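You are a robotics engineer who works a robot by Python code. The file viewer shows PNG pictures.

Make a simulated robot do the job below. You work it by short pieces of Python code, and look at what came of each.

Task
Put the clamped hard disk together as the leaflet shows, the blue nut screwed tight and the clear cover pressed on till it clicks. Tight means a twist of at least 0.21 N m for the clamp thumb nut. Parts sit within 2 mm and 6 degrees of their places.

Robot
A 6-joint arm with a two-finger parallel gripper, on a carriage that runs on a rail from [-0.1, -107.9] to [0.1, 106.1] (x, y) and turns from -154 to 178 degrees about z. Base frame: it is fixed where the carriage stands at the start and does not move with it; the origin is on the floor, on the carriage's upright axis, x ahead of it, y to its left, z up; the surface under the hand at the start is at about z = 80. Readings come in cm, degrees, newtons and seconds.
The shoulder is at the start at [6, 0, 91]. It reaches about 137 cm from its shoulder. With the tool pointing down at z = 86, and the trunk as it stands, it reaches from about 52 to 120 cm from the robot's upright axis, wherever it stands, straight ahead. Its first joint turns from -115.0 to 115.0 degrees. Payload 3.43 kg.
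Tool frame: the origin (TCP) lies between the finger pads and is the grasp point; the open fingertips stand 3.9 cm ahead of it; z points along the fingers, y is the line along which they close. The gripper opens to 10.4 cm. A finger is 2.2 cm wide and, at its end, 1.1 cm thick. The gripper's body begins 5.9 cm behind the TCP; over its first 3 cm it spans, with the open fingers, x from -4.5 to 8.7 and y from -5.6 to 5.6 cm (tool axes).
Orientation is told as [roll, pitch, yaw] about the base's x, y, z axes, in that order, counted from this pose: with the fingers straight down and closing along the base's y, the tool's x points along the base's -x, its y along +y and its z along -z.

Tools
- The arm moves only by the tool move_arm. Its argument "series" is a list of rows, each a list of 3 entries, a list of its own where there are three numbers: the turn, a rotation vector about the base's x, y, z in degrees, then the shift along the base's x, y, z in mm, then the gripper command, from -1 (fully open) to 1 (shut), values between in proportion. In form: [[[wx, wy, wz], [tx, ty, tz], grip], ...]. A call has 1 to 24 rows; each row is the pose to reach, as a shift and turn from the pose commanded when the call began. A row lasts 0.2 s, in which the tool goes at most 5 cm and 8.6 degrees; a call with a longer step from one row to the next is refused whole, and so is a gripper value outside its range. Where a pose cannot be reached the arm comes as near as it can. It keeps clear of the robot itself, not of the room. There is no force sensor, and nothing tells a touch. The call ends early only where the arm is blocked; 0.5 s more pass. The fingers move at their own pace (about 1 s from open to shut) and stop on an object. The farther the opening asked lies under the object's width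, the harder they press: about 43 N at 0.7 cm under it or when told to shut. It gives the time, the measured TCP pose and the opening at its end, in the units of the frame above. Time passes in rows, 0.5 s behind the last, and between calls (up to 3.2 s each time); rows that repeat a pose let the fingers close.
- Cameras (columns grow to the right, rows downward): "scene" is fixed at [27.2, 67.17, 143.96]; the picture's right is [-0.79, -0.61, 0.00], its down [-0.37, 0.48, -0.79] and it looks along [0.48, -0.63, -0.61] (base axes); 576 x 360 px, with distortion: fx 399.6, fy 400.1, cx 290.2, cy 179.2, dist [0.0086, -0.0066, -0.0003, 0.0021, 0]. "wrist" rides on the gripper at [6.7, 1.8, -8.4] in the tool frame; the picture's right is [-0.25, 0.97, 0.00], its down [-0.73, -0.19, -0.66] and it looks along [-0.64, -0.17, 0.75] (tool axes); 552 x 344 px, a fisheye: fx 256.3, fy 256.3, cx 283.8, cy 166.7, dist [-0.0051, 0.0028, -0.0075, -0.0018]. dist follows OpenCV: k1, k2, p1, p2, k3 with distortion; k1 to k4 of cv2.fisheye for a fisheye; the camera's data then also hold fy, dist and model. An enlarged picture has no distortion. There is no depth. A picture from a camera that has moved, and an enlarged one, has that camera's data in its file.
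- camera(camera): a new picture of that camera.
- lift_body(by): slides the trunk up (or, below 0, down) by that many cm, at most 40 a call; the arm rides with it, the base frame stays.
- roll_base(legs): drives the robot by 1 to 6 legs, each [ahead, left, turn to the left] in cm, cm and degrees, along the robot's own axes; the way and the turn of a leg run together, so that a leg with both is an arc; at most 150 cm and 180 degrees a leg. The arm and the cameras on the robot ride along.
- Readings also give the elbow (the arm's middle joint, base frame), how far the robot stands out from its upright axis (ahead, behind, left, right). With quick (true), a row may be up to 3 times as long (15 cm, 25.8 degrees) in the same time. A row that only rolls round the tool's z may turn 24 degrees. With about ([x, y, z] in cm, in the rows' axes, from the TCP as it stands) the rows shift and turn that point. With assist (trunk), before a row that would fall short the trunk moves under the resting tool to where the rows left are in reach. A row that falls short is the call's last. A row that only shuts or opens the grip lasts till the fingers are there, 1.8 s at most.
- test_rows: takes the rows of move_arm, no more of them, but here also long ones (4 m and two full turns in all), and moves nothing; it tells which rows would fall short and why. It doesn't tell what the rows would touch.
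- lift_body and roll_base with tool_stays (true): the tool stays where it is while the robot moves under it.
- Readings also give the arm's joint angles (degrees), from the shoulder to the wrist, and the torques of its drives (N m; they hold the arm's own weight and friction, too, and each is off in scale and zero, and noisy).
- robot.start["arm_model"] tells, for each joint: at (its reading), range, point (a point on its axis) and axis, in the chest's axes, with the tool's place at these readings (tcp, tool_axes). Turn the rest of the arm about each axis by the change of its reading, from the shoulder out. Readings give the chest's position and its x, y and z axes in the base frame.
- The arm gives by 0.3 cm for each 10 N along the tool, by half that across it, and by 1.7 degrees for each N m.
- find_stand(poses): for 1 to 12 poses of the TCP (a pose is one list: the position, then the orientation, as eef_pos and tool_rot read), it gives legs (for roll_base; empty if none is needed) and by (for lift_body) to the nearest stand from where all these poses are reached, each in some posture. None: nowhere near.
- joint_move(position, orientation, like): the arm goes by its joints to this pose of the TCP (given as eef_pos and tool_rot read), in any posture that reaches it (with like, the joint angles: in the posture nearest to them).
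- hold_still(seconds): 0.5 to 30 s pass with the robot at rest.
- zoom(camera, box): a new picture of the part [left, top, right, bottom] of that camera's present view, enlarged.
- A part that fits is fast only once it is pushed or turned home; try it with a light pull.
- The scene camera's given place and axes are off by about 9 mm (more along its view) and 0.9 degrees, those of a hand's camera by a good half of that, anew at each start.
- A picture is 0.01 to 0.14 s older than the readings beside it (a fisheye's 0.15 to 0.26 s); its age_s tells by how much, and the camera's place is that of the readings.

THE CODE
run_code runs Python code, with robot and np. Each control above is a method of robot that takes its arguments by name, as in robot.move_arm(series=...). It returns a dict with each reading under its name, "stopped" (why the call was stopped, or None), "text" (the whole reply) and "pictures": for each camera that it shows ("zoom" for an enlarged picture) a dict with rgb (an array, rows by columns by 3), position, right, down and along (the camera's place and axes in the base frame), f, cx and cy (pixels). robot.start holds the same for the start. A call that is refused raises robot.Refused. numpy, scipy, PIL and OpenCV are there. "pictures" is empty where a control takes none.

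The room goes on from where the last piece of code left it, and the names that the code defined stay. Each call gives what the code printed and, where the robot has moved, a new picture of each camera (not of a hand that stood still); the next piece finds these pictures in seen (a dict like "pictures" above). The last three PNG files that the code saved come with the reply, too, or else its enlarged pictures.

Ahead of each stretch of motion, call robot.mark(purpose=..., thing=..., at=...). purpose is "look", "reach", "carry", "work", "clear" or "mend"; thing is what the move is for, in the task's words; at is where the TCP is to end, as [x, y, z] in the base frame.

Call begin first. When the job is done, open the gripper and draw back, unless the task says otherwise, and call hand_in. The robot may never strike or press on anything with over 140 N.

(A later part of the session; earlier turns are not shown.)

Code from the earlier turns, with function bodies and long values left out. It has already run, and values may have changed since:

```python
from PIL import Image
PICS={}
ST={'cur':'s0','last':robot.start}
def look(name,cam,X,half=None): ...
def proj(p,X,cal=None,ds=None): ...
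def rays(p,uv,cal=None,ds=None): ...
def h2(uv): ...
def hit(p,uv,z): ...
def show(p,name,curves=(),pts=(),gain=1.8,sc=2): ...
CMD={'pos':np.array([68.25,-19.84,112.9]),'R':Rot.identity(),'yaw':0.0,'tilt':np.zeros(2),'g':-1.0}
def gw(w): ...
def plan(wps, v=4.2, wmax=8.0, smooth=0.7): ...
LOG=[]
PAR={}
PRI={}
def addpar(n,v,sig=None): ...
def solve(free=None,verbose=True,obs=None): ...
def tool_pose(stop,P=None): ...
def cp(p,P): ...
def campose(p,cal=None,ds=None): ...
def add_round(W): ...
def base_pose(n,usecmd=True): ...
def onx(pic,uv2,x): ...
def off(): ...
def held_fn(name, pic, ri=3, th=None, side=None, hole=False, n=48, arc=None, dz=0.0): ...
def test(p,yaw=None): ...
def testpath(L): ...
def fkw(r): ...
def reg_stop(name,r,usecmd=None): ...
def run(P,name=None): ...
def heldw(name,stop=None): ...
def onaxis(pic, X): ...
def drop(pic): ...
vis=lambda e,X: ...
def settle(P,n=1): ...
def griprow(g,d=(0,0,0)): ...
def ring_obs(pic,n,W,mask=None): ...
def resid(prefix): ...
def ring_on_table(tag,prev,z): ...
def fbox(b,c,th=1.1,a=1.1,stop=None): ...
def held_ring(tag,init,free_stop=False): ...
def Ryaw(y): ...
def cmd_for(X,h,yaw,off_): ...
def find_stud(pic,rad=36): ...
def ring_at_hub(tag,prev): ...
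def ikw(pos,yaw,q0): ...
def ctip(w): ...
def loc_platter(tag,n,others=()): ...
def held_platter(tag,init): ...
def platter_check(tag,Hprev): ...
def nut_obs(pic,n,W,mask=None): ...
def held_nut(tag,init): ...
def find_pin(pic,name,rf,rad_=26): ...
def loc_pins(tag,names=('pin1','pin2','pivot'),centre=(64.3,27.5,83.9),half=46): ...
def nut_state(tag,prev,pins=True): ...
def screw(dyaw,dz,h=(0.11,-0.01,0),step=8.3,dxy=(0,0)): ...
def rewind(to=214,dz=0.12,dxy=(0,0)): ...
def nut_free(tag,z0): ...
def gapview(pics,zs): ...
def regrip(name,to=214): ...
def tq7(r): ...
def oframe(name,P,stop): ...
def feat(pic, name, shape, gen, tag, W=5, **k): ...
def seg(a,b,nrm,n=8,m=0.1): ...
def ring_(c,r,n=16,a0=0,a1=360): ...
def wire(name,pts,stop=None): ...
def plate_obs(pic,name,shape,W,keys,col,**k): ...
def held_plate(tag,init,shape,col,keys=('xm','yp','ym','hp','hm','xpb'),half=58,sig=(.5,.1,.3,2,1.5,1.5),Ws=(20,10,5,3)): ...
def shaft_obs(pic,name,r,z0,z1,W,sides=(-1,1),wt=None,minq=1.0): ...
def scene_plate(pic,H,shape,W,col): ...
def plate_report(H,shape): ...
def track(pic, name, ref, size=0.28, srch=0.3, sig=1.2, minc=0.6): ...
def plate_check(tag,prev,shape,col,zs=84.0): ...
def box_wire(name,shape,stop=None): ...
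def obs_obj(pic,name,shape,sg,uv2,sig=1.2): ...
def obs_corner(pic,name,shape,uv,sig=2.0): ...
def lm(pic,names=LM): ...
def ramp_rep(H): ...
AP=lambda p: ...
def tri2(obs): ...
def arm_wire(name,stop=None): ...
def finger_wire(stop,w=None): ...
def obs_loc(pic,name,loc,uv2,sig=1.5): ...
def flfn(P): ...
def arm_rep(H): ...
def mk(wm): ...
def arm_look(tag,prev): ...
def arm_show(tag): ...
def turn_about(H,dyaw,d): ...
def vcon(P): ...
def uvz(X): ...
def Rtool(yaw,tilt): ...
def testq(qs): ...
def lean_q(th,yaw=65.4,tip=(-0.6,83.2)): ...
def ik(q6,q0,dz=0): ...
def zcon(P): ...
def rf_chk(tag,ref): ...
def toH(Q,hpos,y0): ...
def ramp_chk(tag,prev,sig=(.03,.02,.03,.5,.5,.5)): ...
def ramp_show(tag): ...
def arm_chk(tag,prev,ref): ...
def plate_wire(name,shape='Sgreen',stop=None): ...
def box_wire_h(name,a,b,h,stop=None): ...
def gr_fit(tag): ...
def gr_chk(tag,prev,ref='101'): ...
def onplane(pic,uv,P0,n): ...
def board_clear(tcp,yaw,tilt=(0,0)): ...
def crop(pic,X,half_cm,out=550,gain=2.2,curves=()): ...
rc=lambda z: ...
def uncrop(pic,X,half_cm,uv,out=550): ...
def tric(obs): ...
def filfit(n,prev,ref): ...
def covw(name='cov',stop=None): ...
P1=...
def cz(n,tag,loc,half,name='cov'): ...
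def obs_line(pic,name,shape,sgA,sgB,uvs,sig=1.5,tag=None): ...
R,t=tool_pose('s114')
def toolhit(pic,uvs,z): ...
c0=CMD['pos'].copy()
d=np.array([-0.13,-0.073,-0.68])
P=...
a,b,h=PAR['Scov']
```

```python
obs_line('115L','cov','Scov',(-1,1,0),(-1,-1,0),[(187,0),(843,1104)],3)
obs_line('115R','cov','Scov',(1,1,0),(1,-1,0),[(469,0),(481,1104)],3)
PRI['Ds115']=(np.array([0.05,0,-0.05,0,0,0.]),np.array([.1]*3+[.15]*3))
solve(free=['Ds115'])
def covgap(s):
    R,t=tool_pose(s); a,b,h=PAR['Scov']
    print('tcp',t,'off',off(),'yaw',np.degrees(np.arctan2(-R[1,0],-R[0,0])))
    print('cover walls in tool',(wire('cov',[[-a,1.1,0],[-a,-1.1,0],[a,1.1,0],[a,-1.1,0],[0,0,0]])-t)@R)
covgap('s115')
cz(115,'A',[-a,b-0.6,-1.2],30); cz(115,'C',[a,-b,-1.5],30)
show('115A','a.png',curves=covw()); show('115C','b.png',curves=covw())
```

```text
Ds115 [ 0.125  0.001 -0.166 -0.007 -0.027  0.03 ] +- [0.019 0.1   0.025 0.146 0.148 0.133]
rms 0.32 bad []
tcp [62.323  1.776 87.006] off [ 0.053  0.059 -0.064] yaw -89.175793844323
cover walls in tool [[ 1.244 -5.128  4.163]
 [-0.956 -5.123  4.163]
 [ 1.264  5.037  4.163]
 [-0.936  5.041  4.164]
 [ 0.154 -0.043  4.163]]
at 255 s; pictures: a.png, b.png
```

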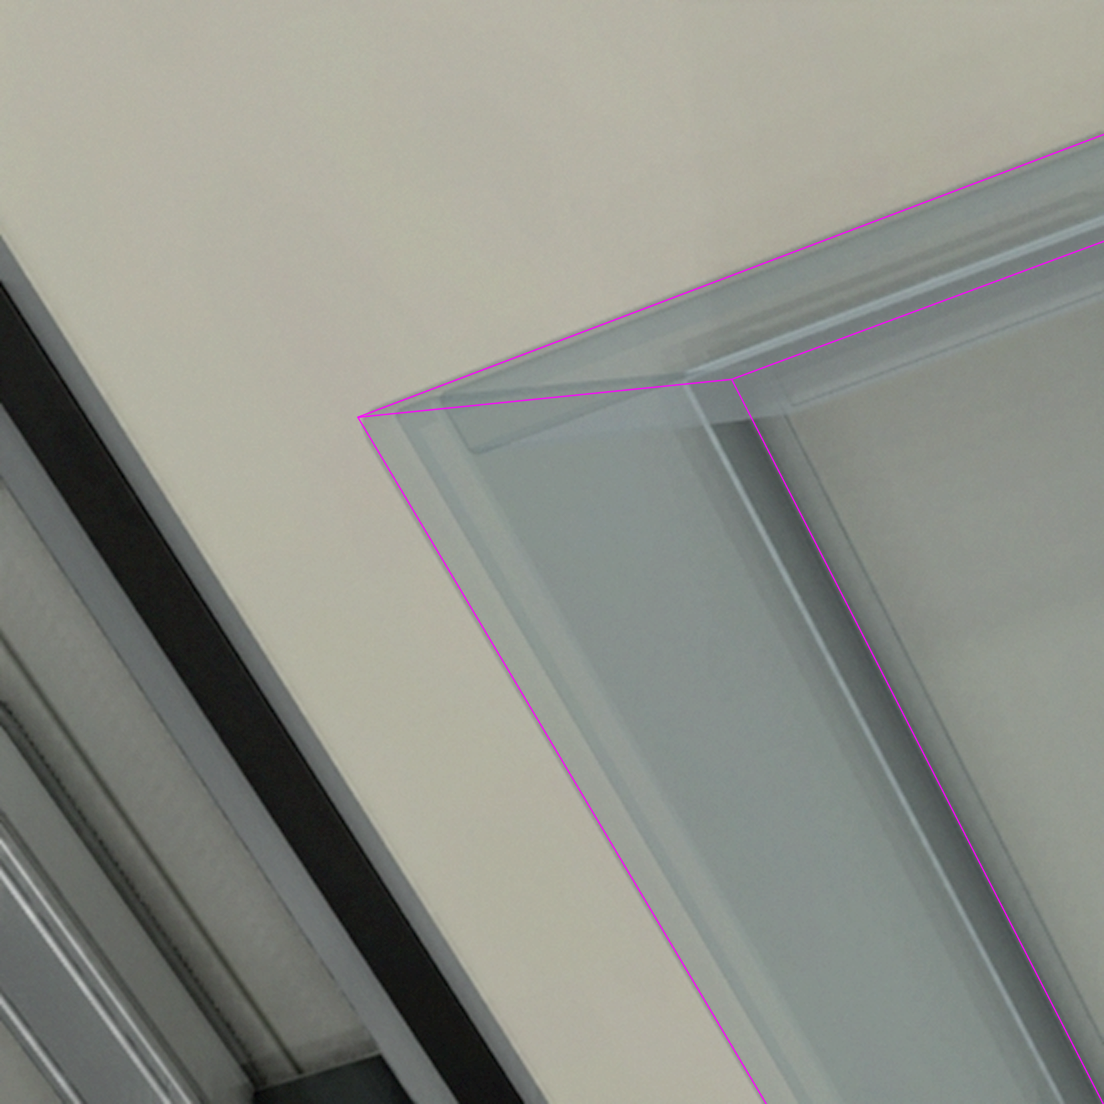

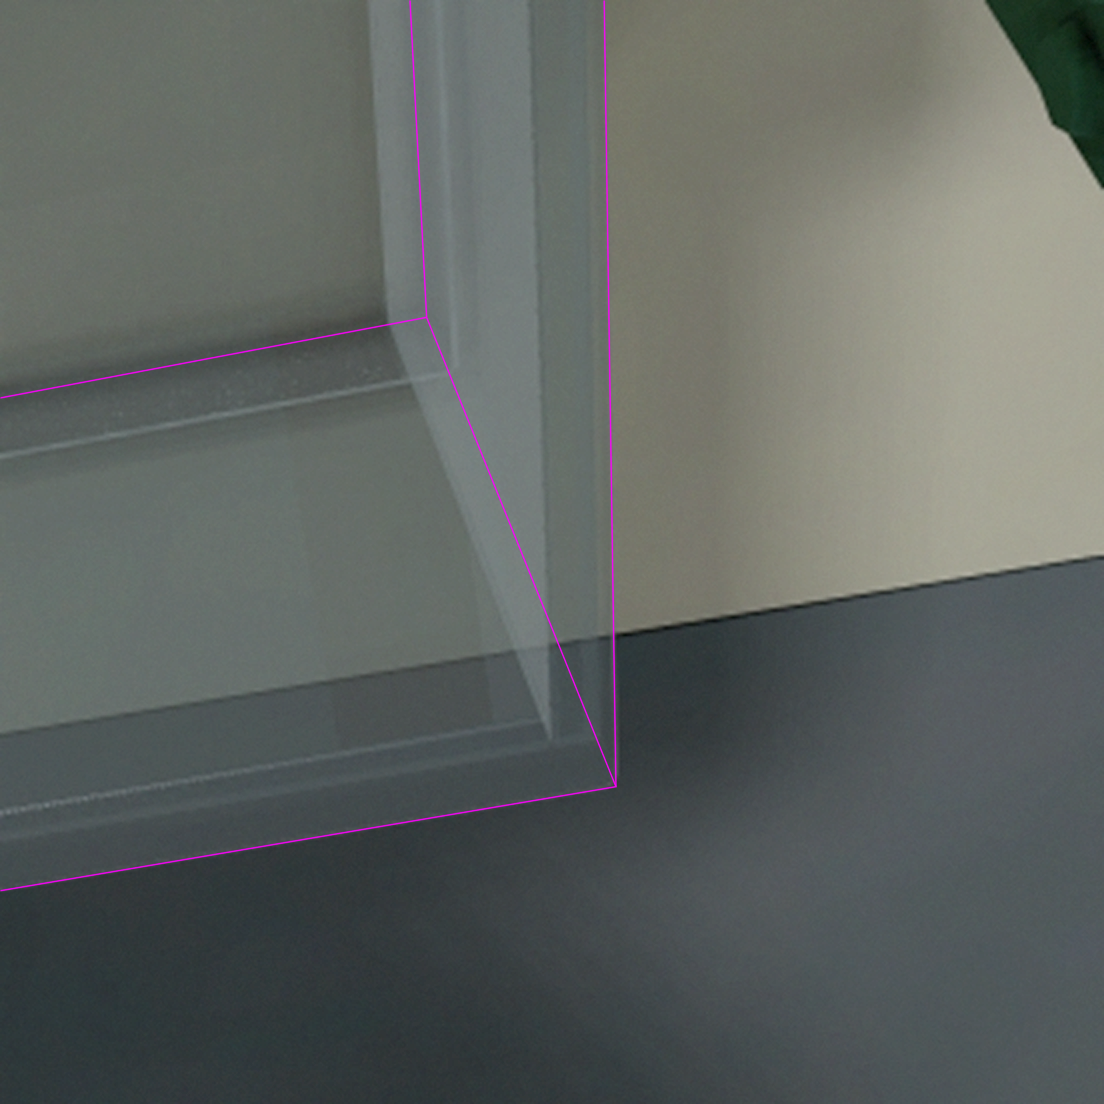

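```python
P=settle(plan([dict(d=(-0.035,-0.02,-0.5),v=0.25)],smooth=0),1)
r=run(P,'s116')
cz(116,'L',[-a,0,0],30); cz(116,'R',[a,0,0],30)
show('116L','a.png',curves=covw()); show('116R','b.png',curves=covw())
```

```text
read-cmd: eef [-0.065  0.083  0.01 ] cam [-0.167  0.15   0.024] fk [-0.072  0.219  0.119] rpy [ -0.032   0.032 -89.201]
s116 rows 4 t 256.0 cmd [62.235  1.697 86.57 ] -89.5 w 10.4 tq [1.89, -52.69, 1.62, -7.7, -0.09, -0.65, 0.09] q [0.9, 32.1, 0.0, 121.0, 0.0, 26.9, 118.7]
at 256 s; pictures: scene, wrist, a.png, b.png
```

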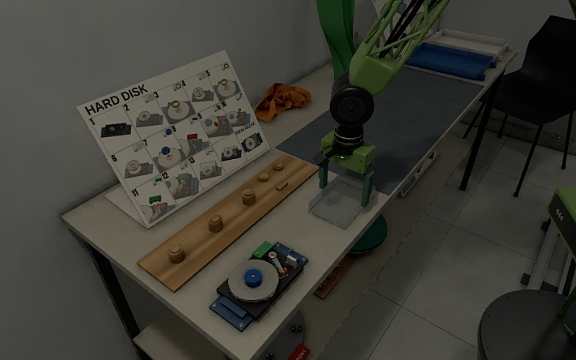

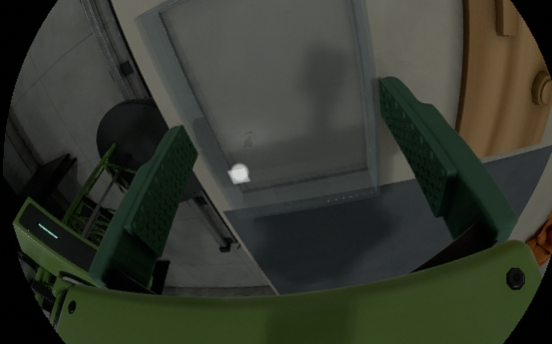

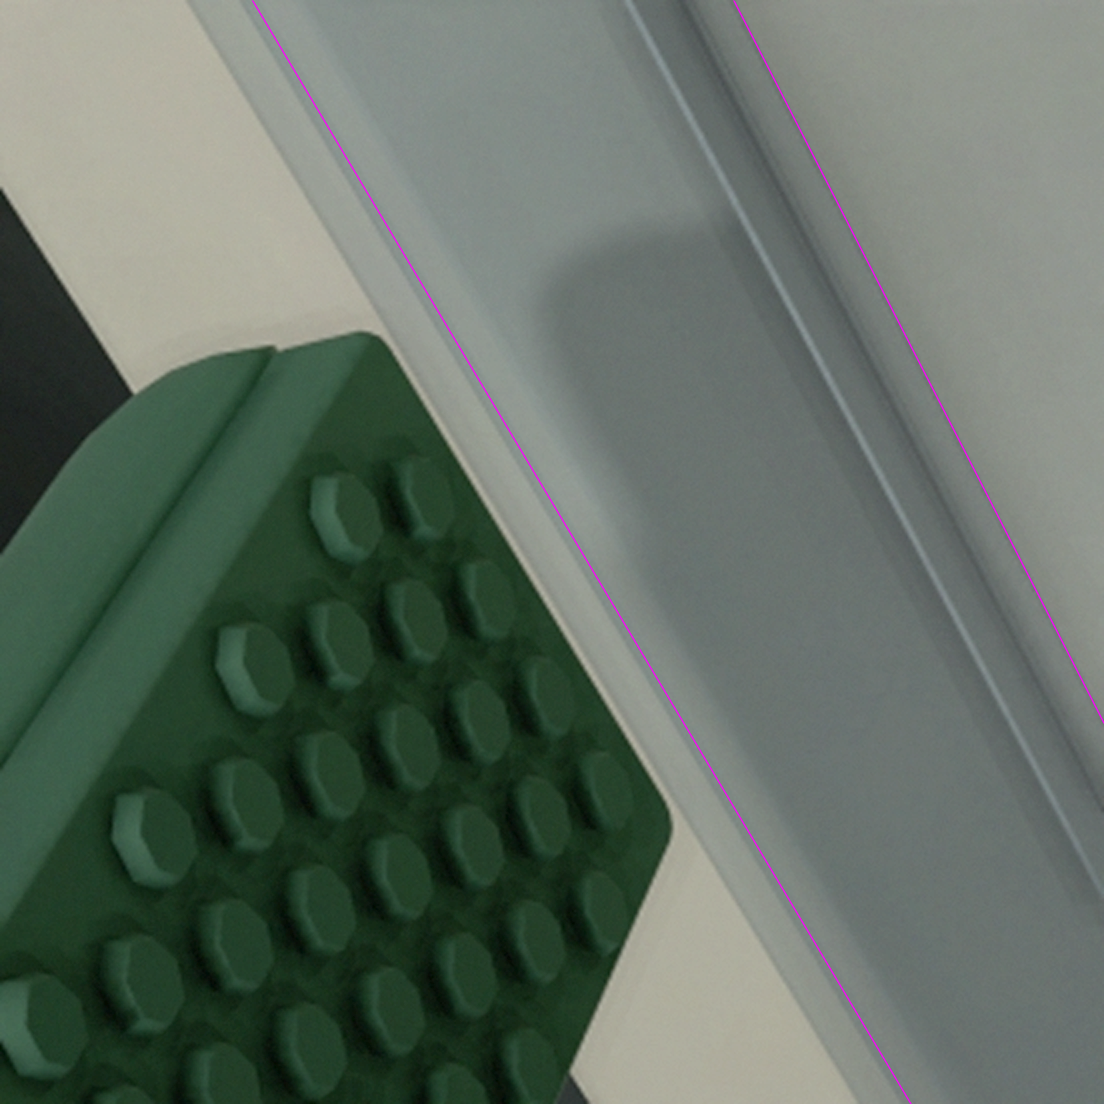

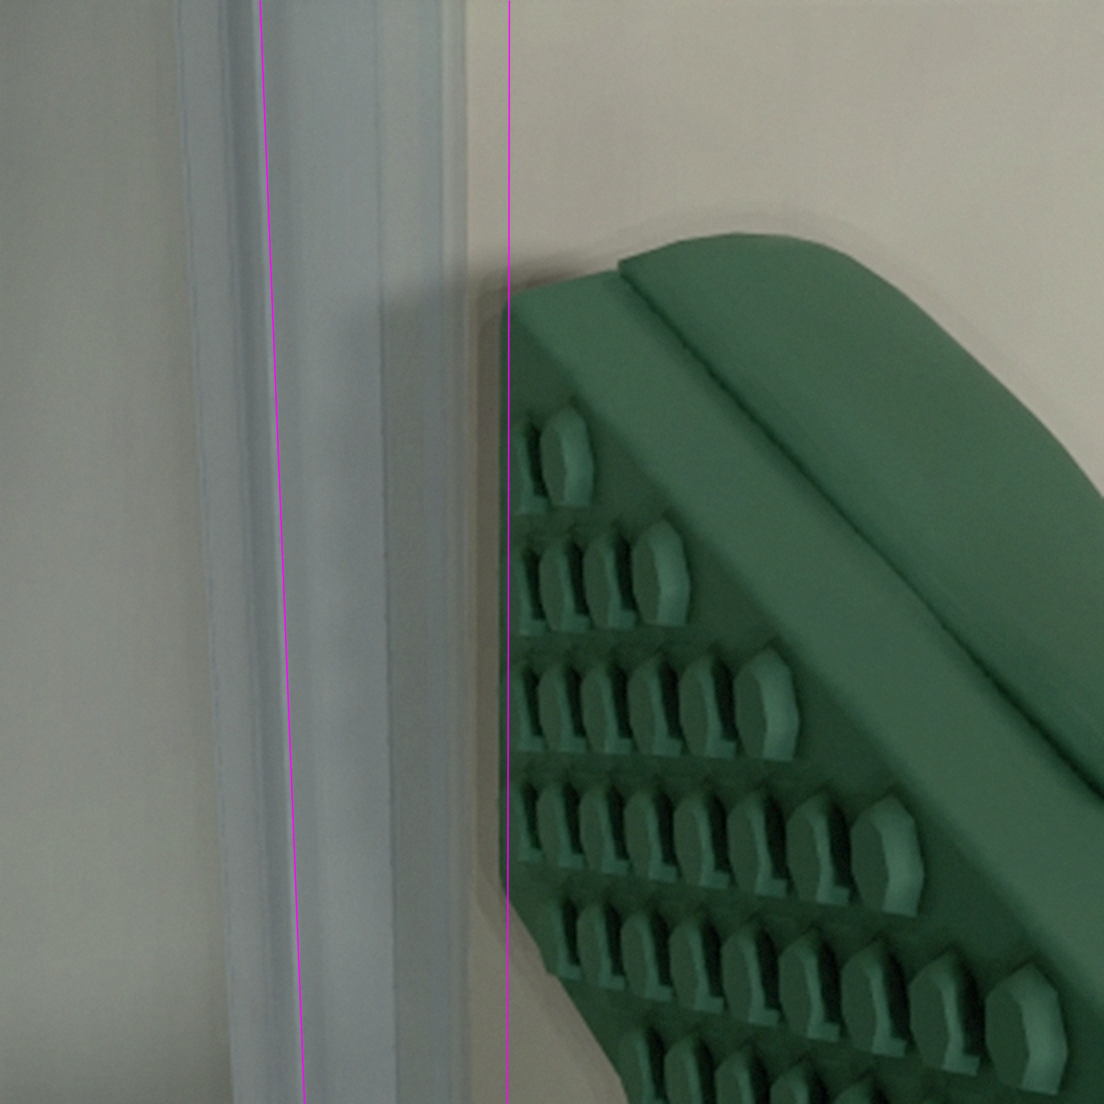

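```python
P=plan([dict(d=(0,0,-1.8),v=0.6)],smooth=0)
P=np.vstack([P,np.r_[P[-1,:6],gw(9.2)],np.r_[P[-1,:6],gw(9.2)]])
r=run(P,'s117')
cz(117,'L',[-a,2.5,0],40); cz(117,'R',[a,2.5,0],40); look('117w','wrist',[62.3,1.0,82.9],150); look('117z','scene',[62.3,1.85,82.0],56)
show('117w','a.png',curves=covw()); show('117z','b.png',curves=covw()+finger_wire('s117'))
```

```text
read-cmd: eef [-0.165 -0.007 -0.03 ] cam [-0.226 -0.073 -0.23 ] fk [-0.058  0.105  0.029] rpy [ -0.001   0.031 -89.176]
s117 rows 5 t 257.8 cmd [62.235  1.697 84.77 ] -89.5 w 10.14 tq [1.49, -54.7, 0.53, -7.16, 0.07, -0.65, 0.16] q [1.0, 33.5, 0.0, 121.7, 0.0, 24.7, 118.7]
at 258 s; pictures: scene, wrist, a.png, b.png
```

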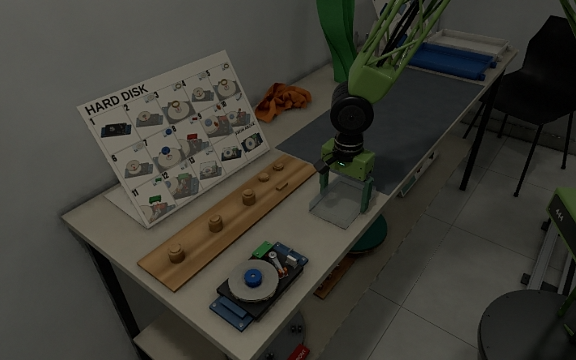

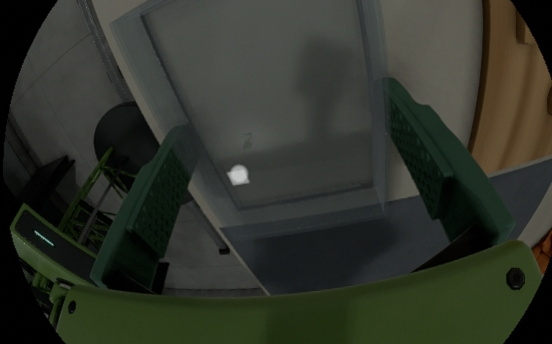

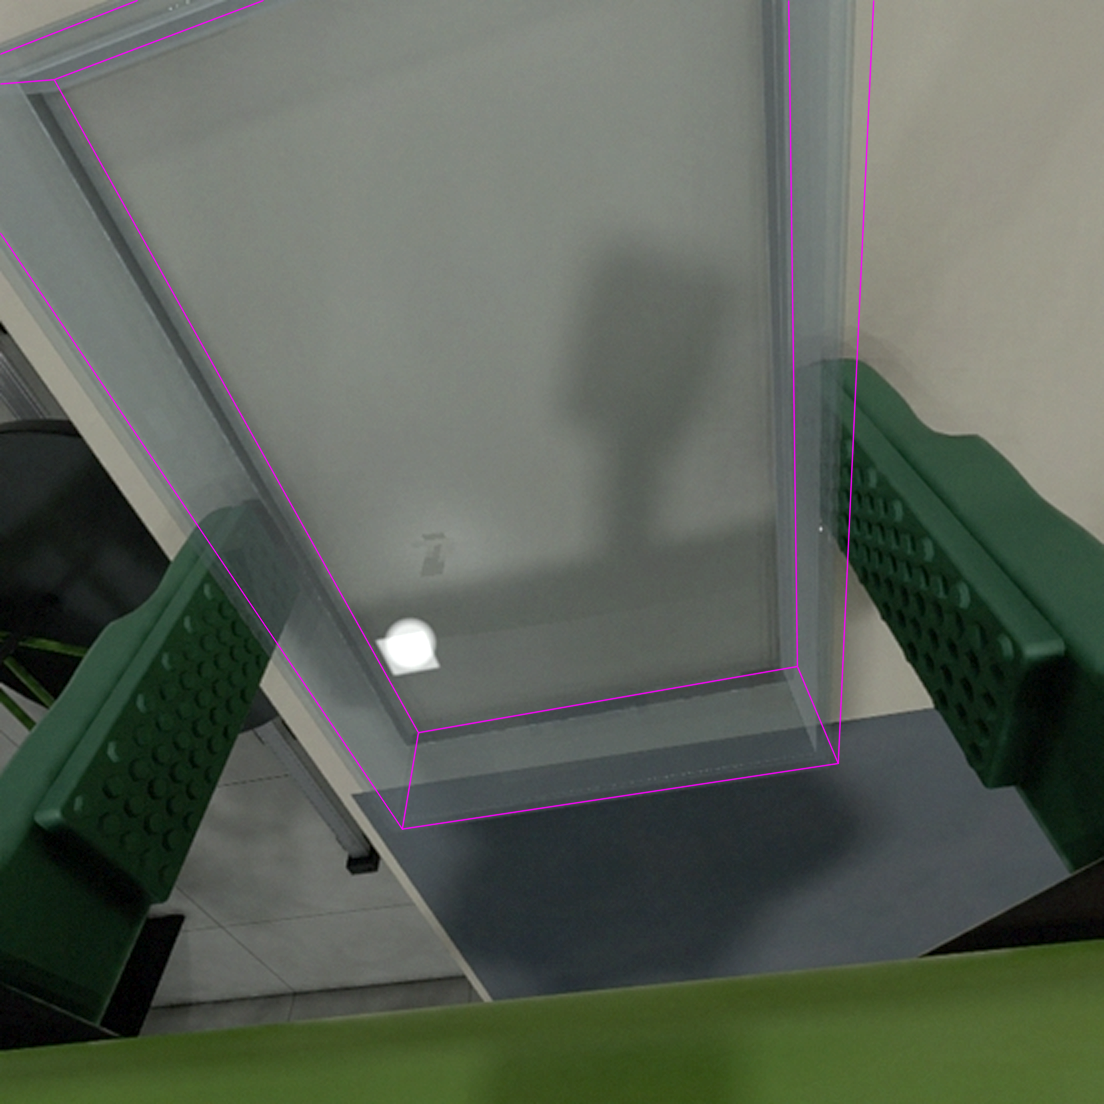

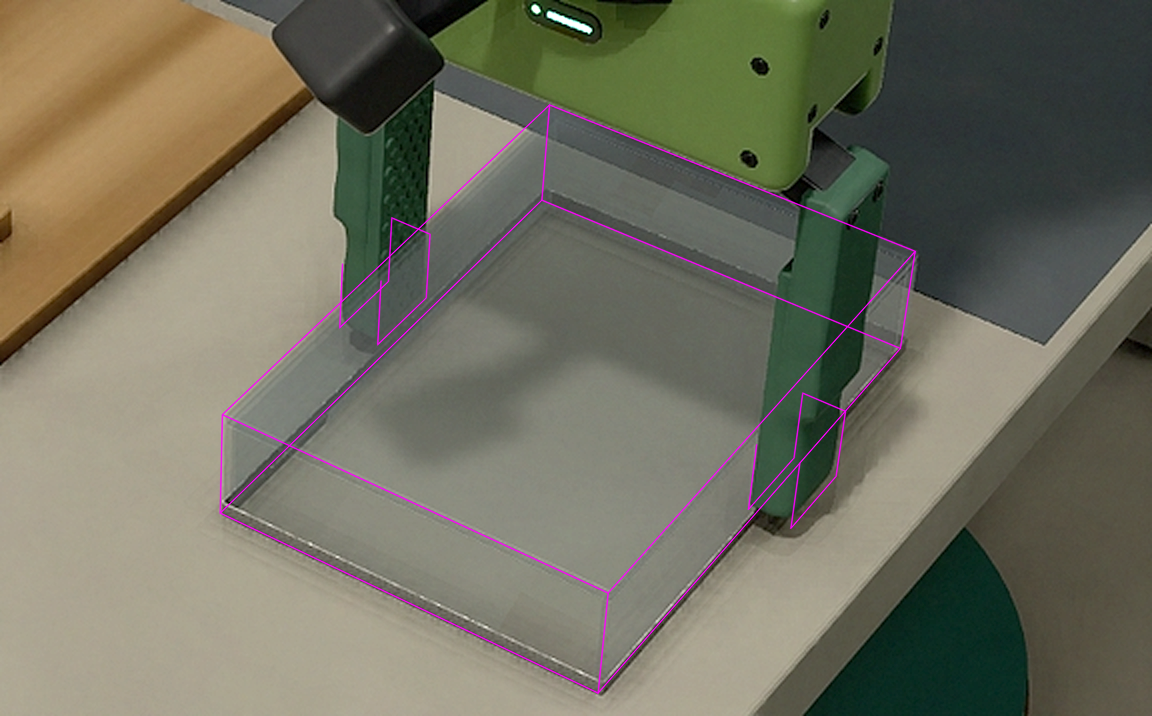

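```python
look('117b1','scene',[57.9,38.9,82.0],8); look('117b2','scene',[67.1,38.9,82.0],8); look('117b3','scene',[57.9,25.1,82.0],8)
ims=[crop('117b1',np.array([57.9,38.9,82.0]),0.9,gain=4),crop('117b2',np.array([67.1,38.9,82.0]),0.9,gain=4),crop('117b3',np.array([57.9,25.1,82.0]),0.9,gain=4),crop('113k',np.array([57.9,38.9,82.0]),0.9,gain=3)]
Image.fromarray(np.vstack([np.hstack(ims[:2]),np.hstack(ims[2:])])).save('a.png')
show('110q','b.png',gain=3.0)
show('113k','c.png',gain=3.0)
```

```text
at 258 s; pictures: a.png, b.png, c.png
```

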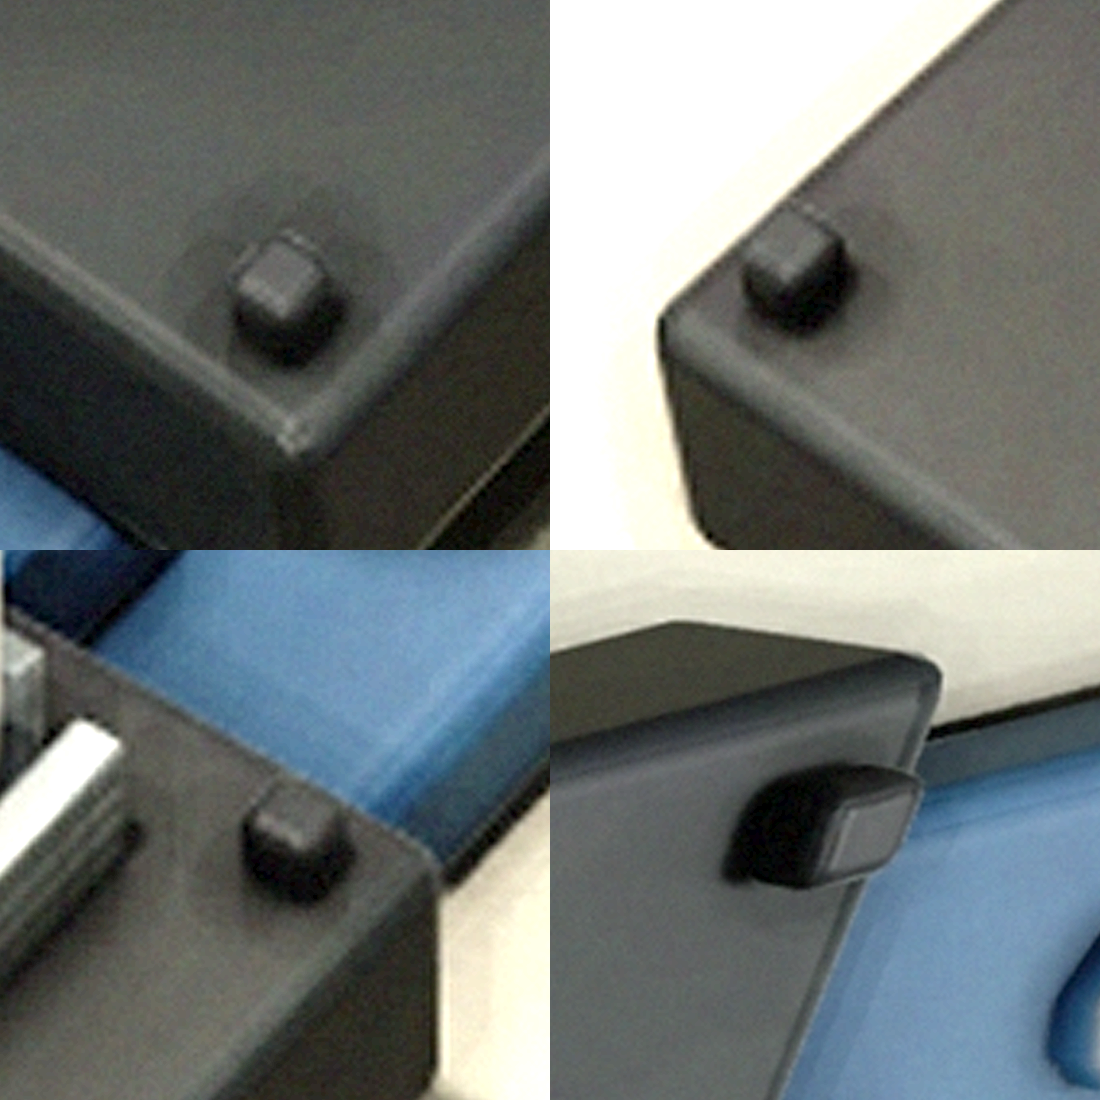

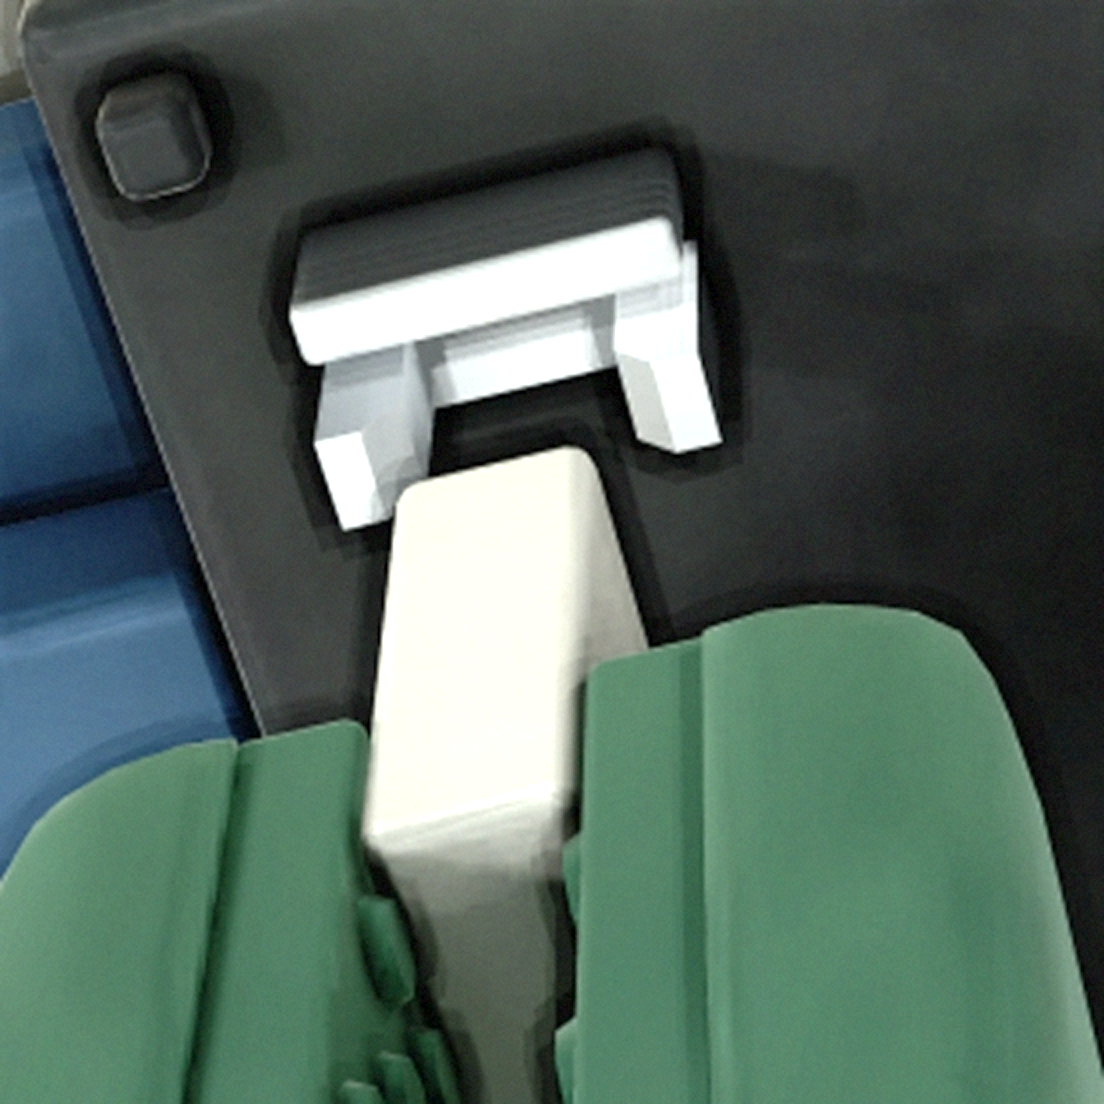

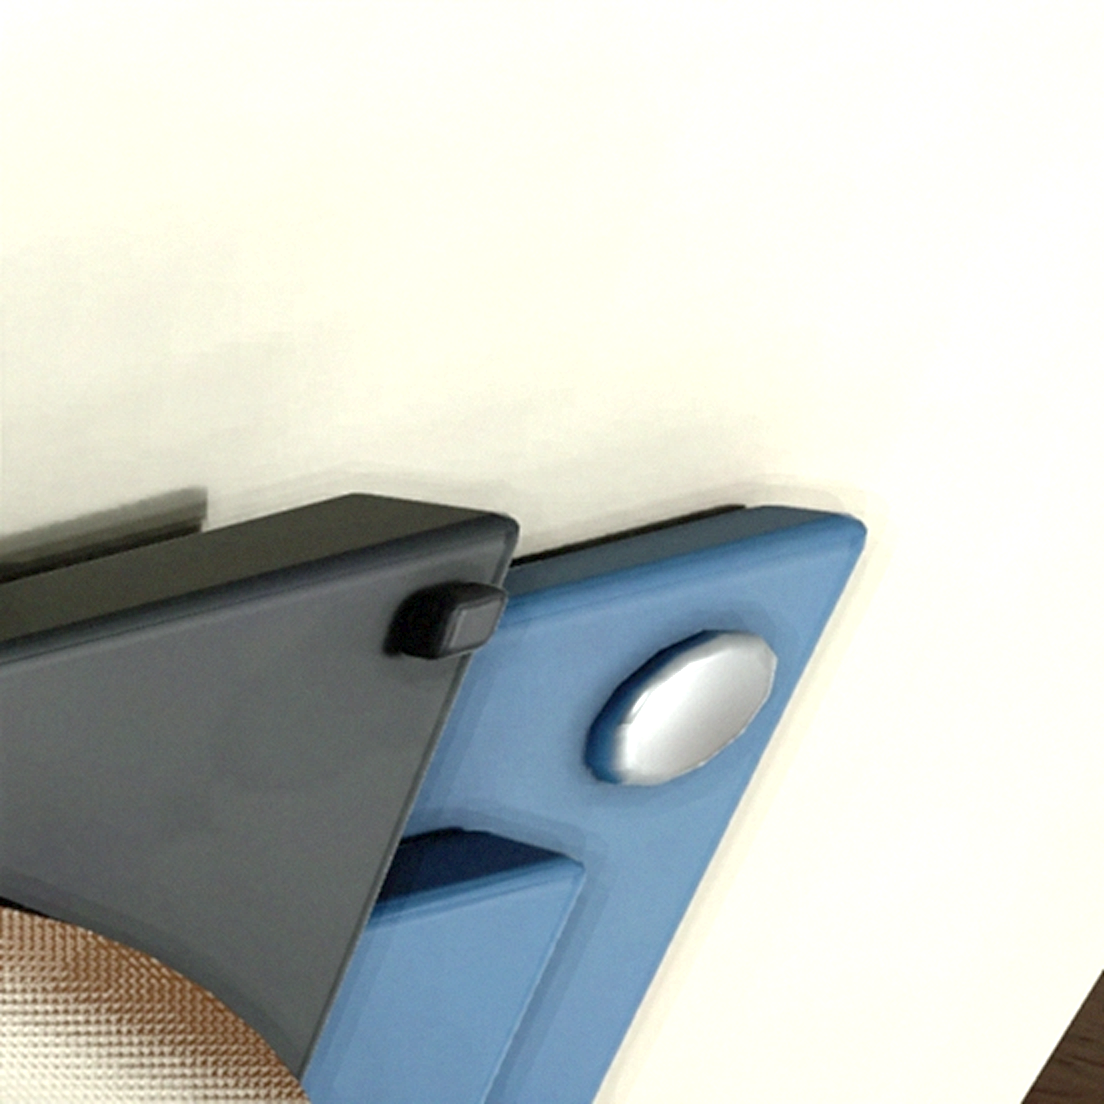

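```python
def uncrop(pic,X,half_cm,uv,out=550):
    p=PICS[pic]; R,t=campose(p); s=p['f']/((np.array(X)-t)@R[:,2]); u=proj(p,np.array(X))[0]; sc=out/(2*half_cm*s)
    return ((np.array(uv,float)-out/2)/sc+u+0.5)*2-0.5
u1=uncrop('117b1',[57.9,38.9,82.0],0.9,(281,276)); u2=uncrop('117b2',[67.1,38.9,82.0],0.9,(240,244)); u3=uncrop('117b3',[57.9,25.1,82.0],0.9,(290,268))
X3=tri2([('117b3',*u3),('110q',152,152)]); print(X3)
print(tri2([('117b1',*u1),('113k',476,620)]))
for z in (82.05,82.1):
    G=np.array([hit(PICS[p],h2([u]),z)[0] for p,u in [('117b1',u1),('117b2',u2),('117b3',u3)]]); print(G,'centre',(G[1]+G[2])/2,'size',G[1]-G[0],G[0]-G[2])
a,b,h=PAR['Scov']
cz(117,'A',[-a,b-0.6,-1.2],36); cz(117,'B',[-a,-b,-1.5],30); cz(117,'C',[a,-b,-1.5],30)
show('117A','a.png',gain=2.0); show('117B','b.png',gain=2.4); show('117C','c.png',gain=2.4)
```

```text
(array([57.87 , 25.062, 82.022]), [0.003, 0.003])
(array([57.865, 38.939, 82.111]), [0.034, 0.034])
[[57.857 38.914 82.05 ]
 [67.248 38.905 82.05 ]
 [57.853 25.081 82.05 ]] centre [62.551 31.993 82.05 ] size [ 9.391 -0.009 -0.   ] [ 0.004 13.833  0.   ]
[[57.832 38.938 82.1  ]
 [67.216 38.928 82.1  ]
 [57.829 25.116 82.1  ]] centre [62.522 32.022 82.1  ] size [ 9.384 -0.009  0.   ] [ 0.004 13.822  0.   ]
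at 258 s; pictures: a.png, b.png, c.png
```

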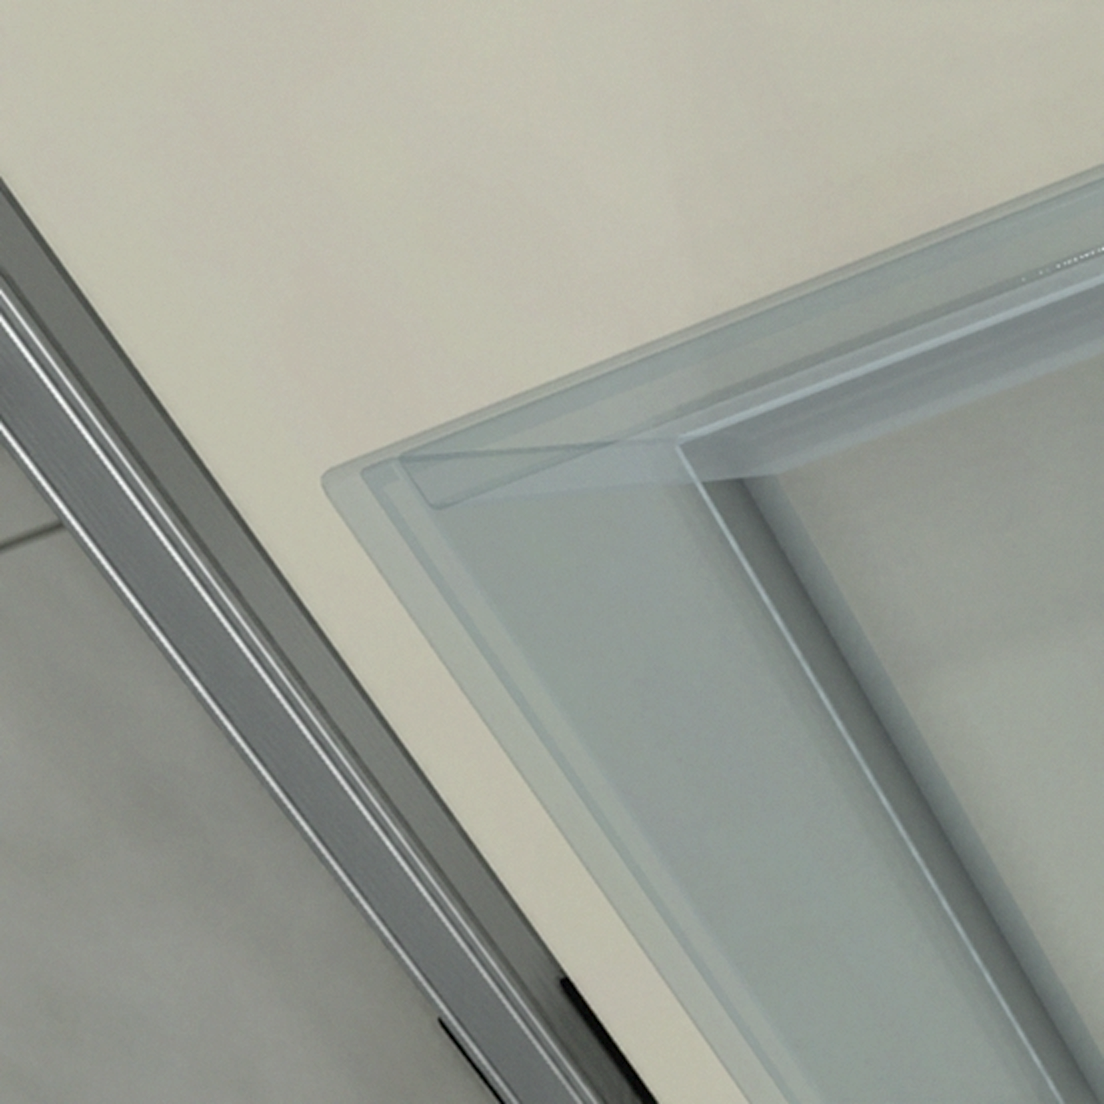

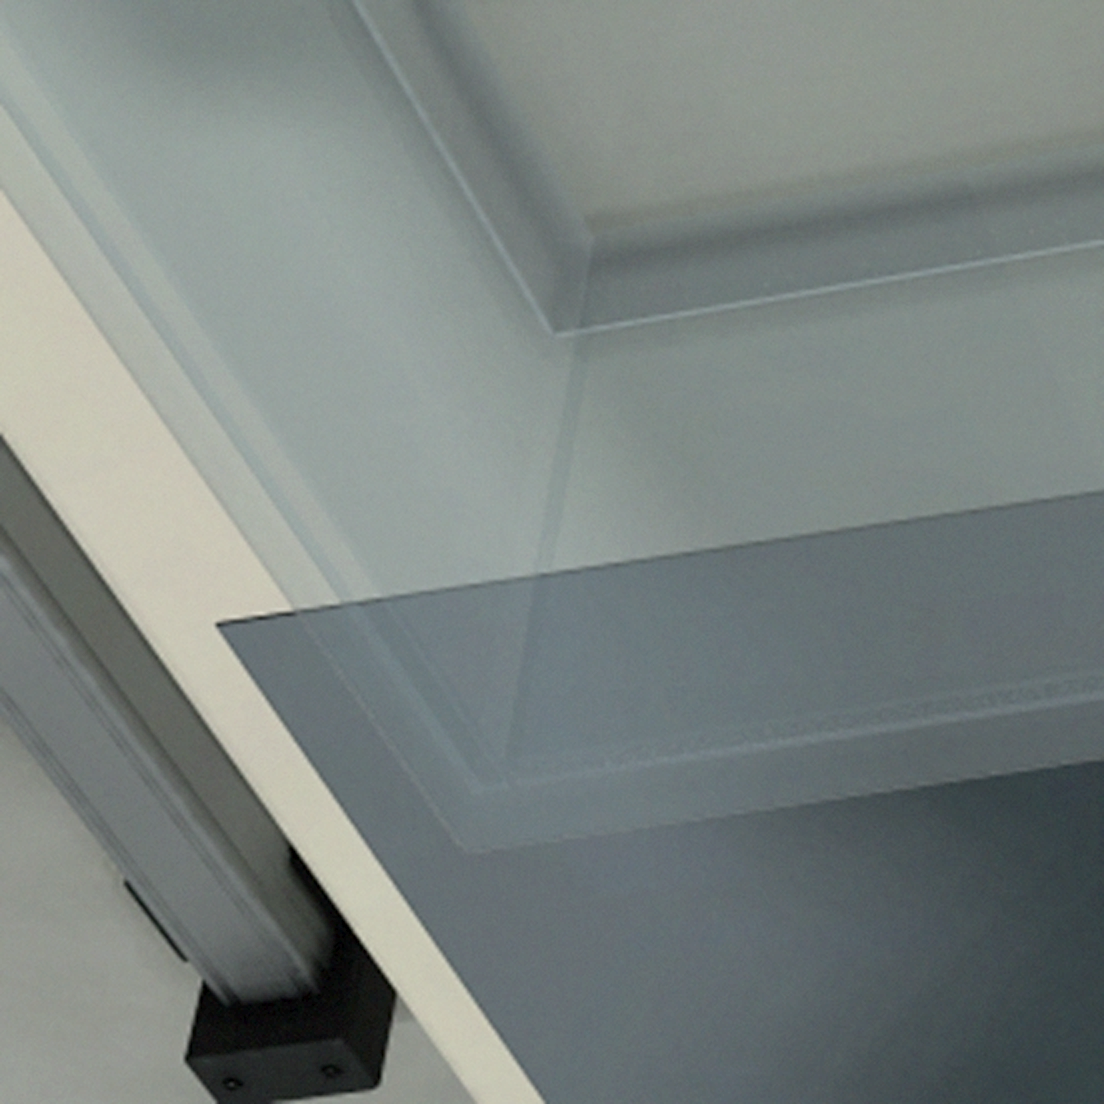

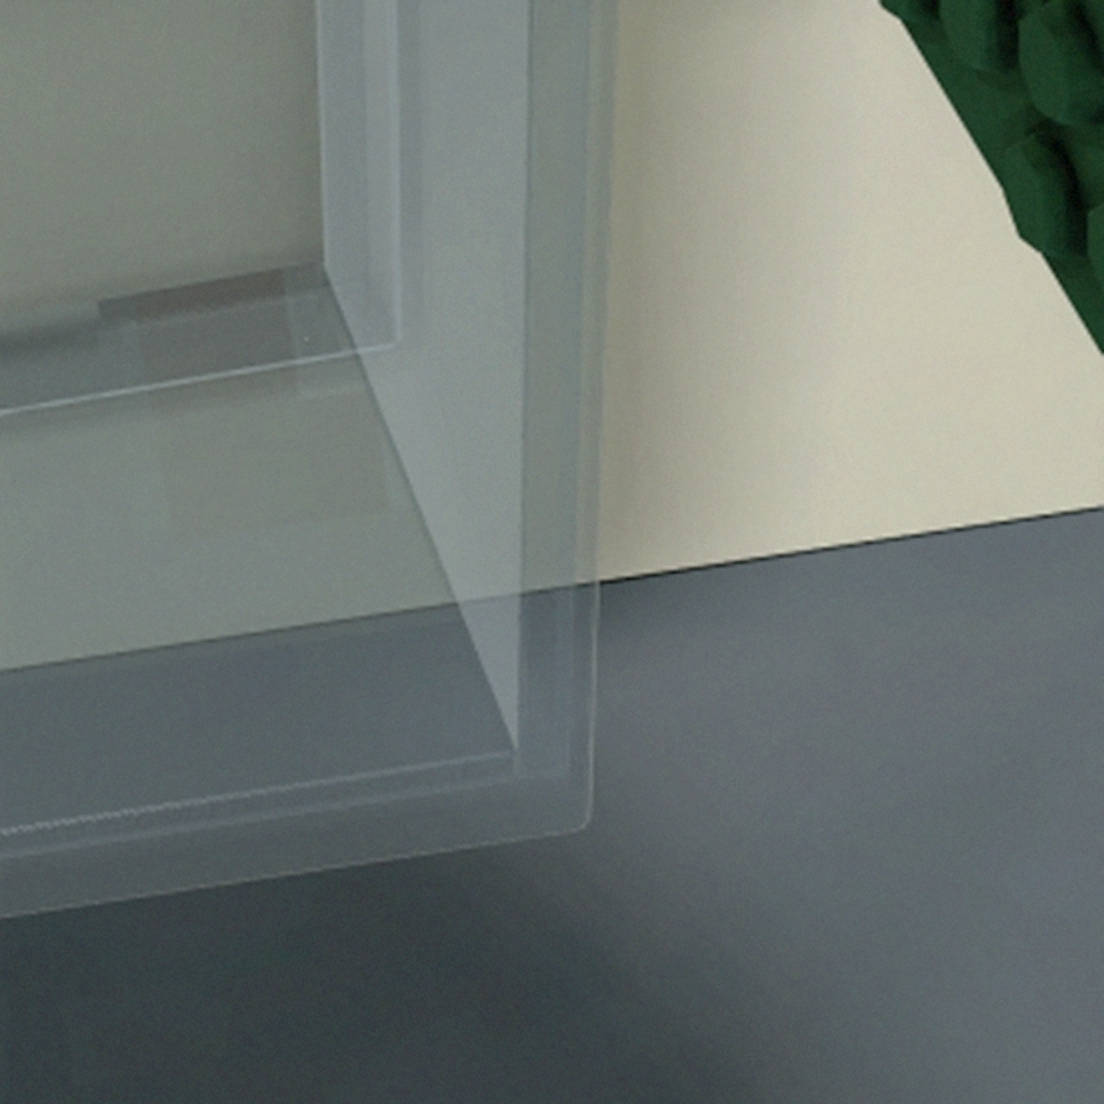

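```python
addpar('H117',[0.15,0,1.85,-90,0,0],[0.3,0.03,0.3,0.4,0.5,0.5]); addpar('Sgas',[5.08,7.31,2.7],[.1,.1,.3])
PRI['Ds117']=(np.array([0.1,0,-0.05,0,0,0.]),np.array([.1]*3+[.15]*3))
obs_obj('117A','H117','Scov',(-1,1,0),(315,477),3); obs_obj('117B','H117','Scov',(-1,-1,0),(464,857),3); obs_obj('117C','H117','Scov',(1,-1,0),(593,830),3)
obs_line('117A','H117','Scov',(-1,1,0),(1,1,0),[(1104,165)],3); obs_line('117A','H117','Scov',(-1,1,0),(-1,-1,0),[(748,1104)],3)
obs_line('117C','H117','Scov',(1,1,0),(1,-1,0),[(619,0)],3)
for pic,sg,uv in [('117A',(-1,1,-1),(677,444)),('117B',(-1,-1,-1),(555,335)),('117C',(1,-1,-1),(400,343))]: obs_obj(pic,'H117','Sgas',sg,uv,2)
for pic,sg,uv in [('114A',(-1,1,-1),(626,346)),('114B',(-1,-1,-1),(568,387)),('114C',(1,-1,-1),(437,401)),('115A',(-1,1,-1),(684,376)),('115C',(1,-1,-1),(458,373))]: obs_obj(pic,'cov','Sgas',sg,uv,2.5)
obs_obj('115A','cov','Scov',(-1,1,0),(354,416),3); obs_obj('115C','cov','Scov',(1,-1,0),(618,786),3)
PRI['Scov']=(np.array([5.08,7.31,3.0]),np.array([0.015,0.1,0.2]))
solve(free=['cov','Scov','Sgas','H117','Ds114','Ds115'])
look('117s1','scene',wire('cov',[[a,b,-1.5]])[0],10); look('117s2','scene',wire('cov',[[-a,b,-1.5]])[0],10); look('117s3','scene',wire('cov',[[-a,-b,-1.5]])[0],10)
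show('117s1','a.png',gain=2.0); show('117s2','b.png',gain=2.0); show('117s3','c.png',gain=2.0)
```

```text
cov [62.262  1.959 82.872  0.944 -0.    -0.   ] +- [0.032 0.056 0.045 0.103 0.001 0.001]
Scov [5.08  7.311 3.052] +- [0.011 0.019 0.061]
Sgas [5.112 7.334 2.682] +- [0.017 0.022 0.027]
H117 [  0.266  -0.013   1.735 -89.899  -0.002   0.044] +- [0.023 0.016 0.027 0.103 0.179 0.141]
Ds114 [0.073 0.054 0.002 0.014 0.014 0.003] +- [0.036 0.053 0.046 0.111 0.117 0.105]
Ds115 [ 0.11   0.018 -0.153  0.022  0.013  0.01 ] +- [0.036 0.053 0.046 0.125 0.135 0.108]
rms 0.32 bad []
at 258 s; pictures: a.png, b.png, c.png
```

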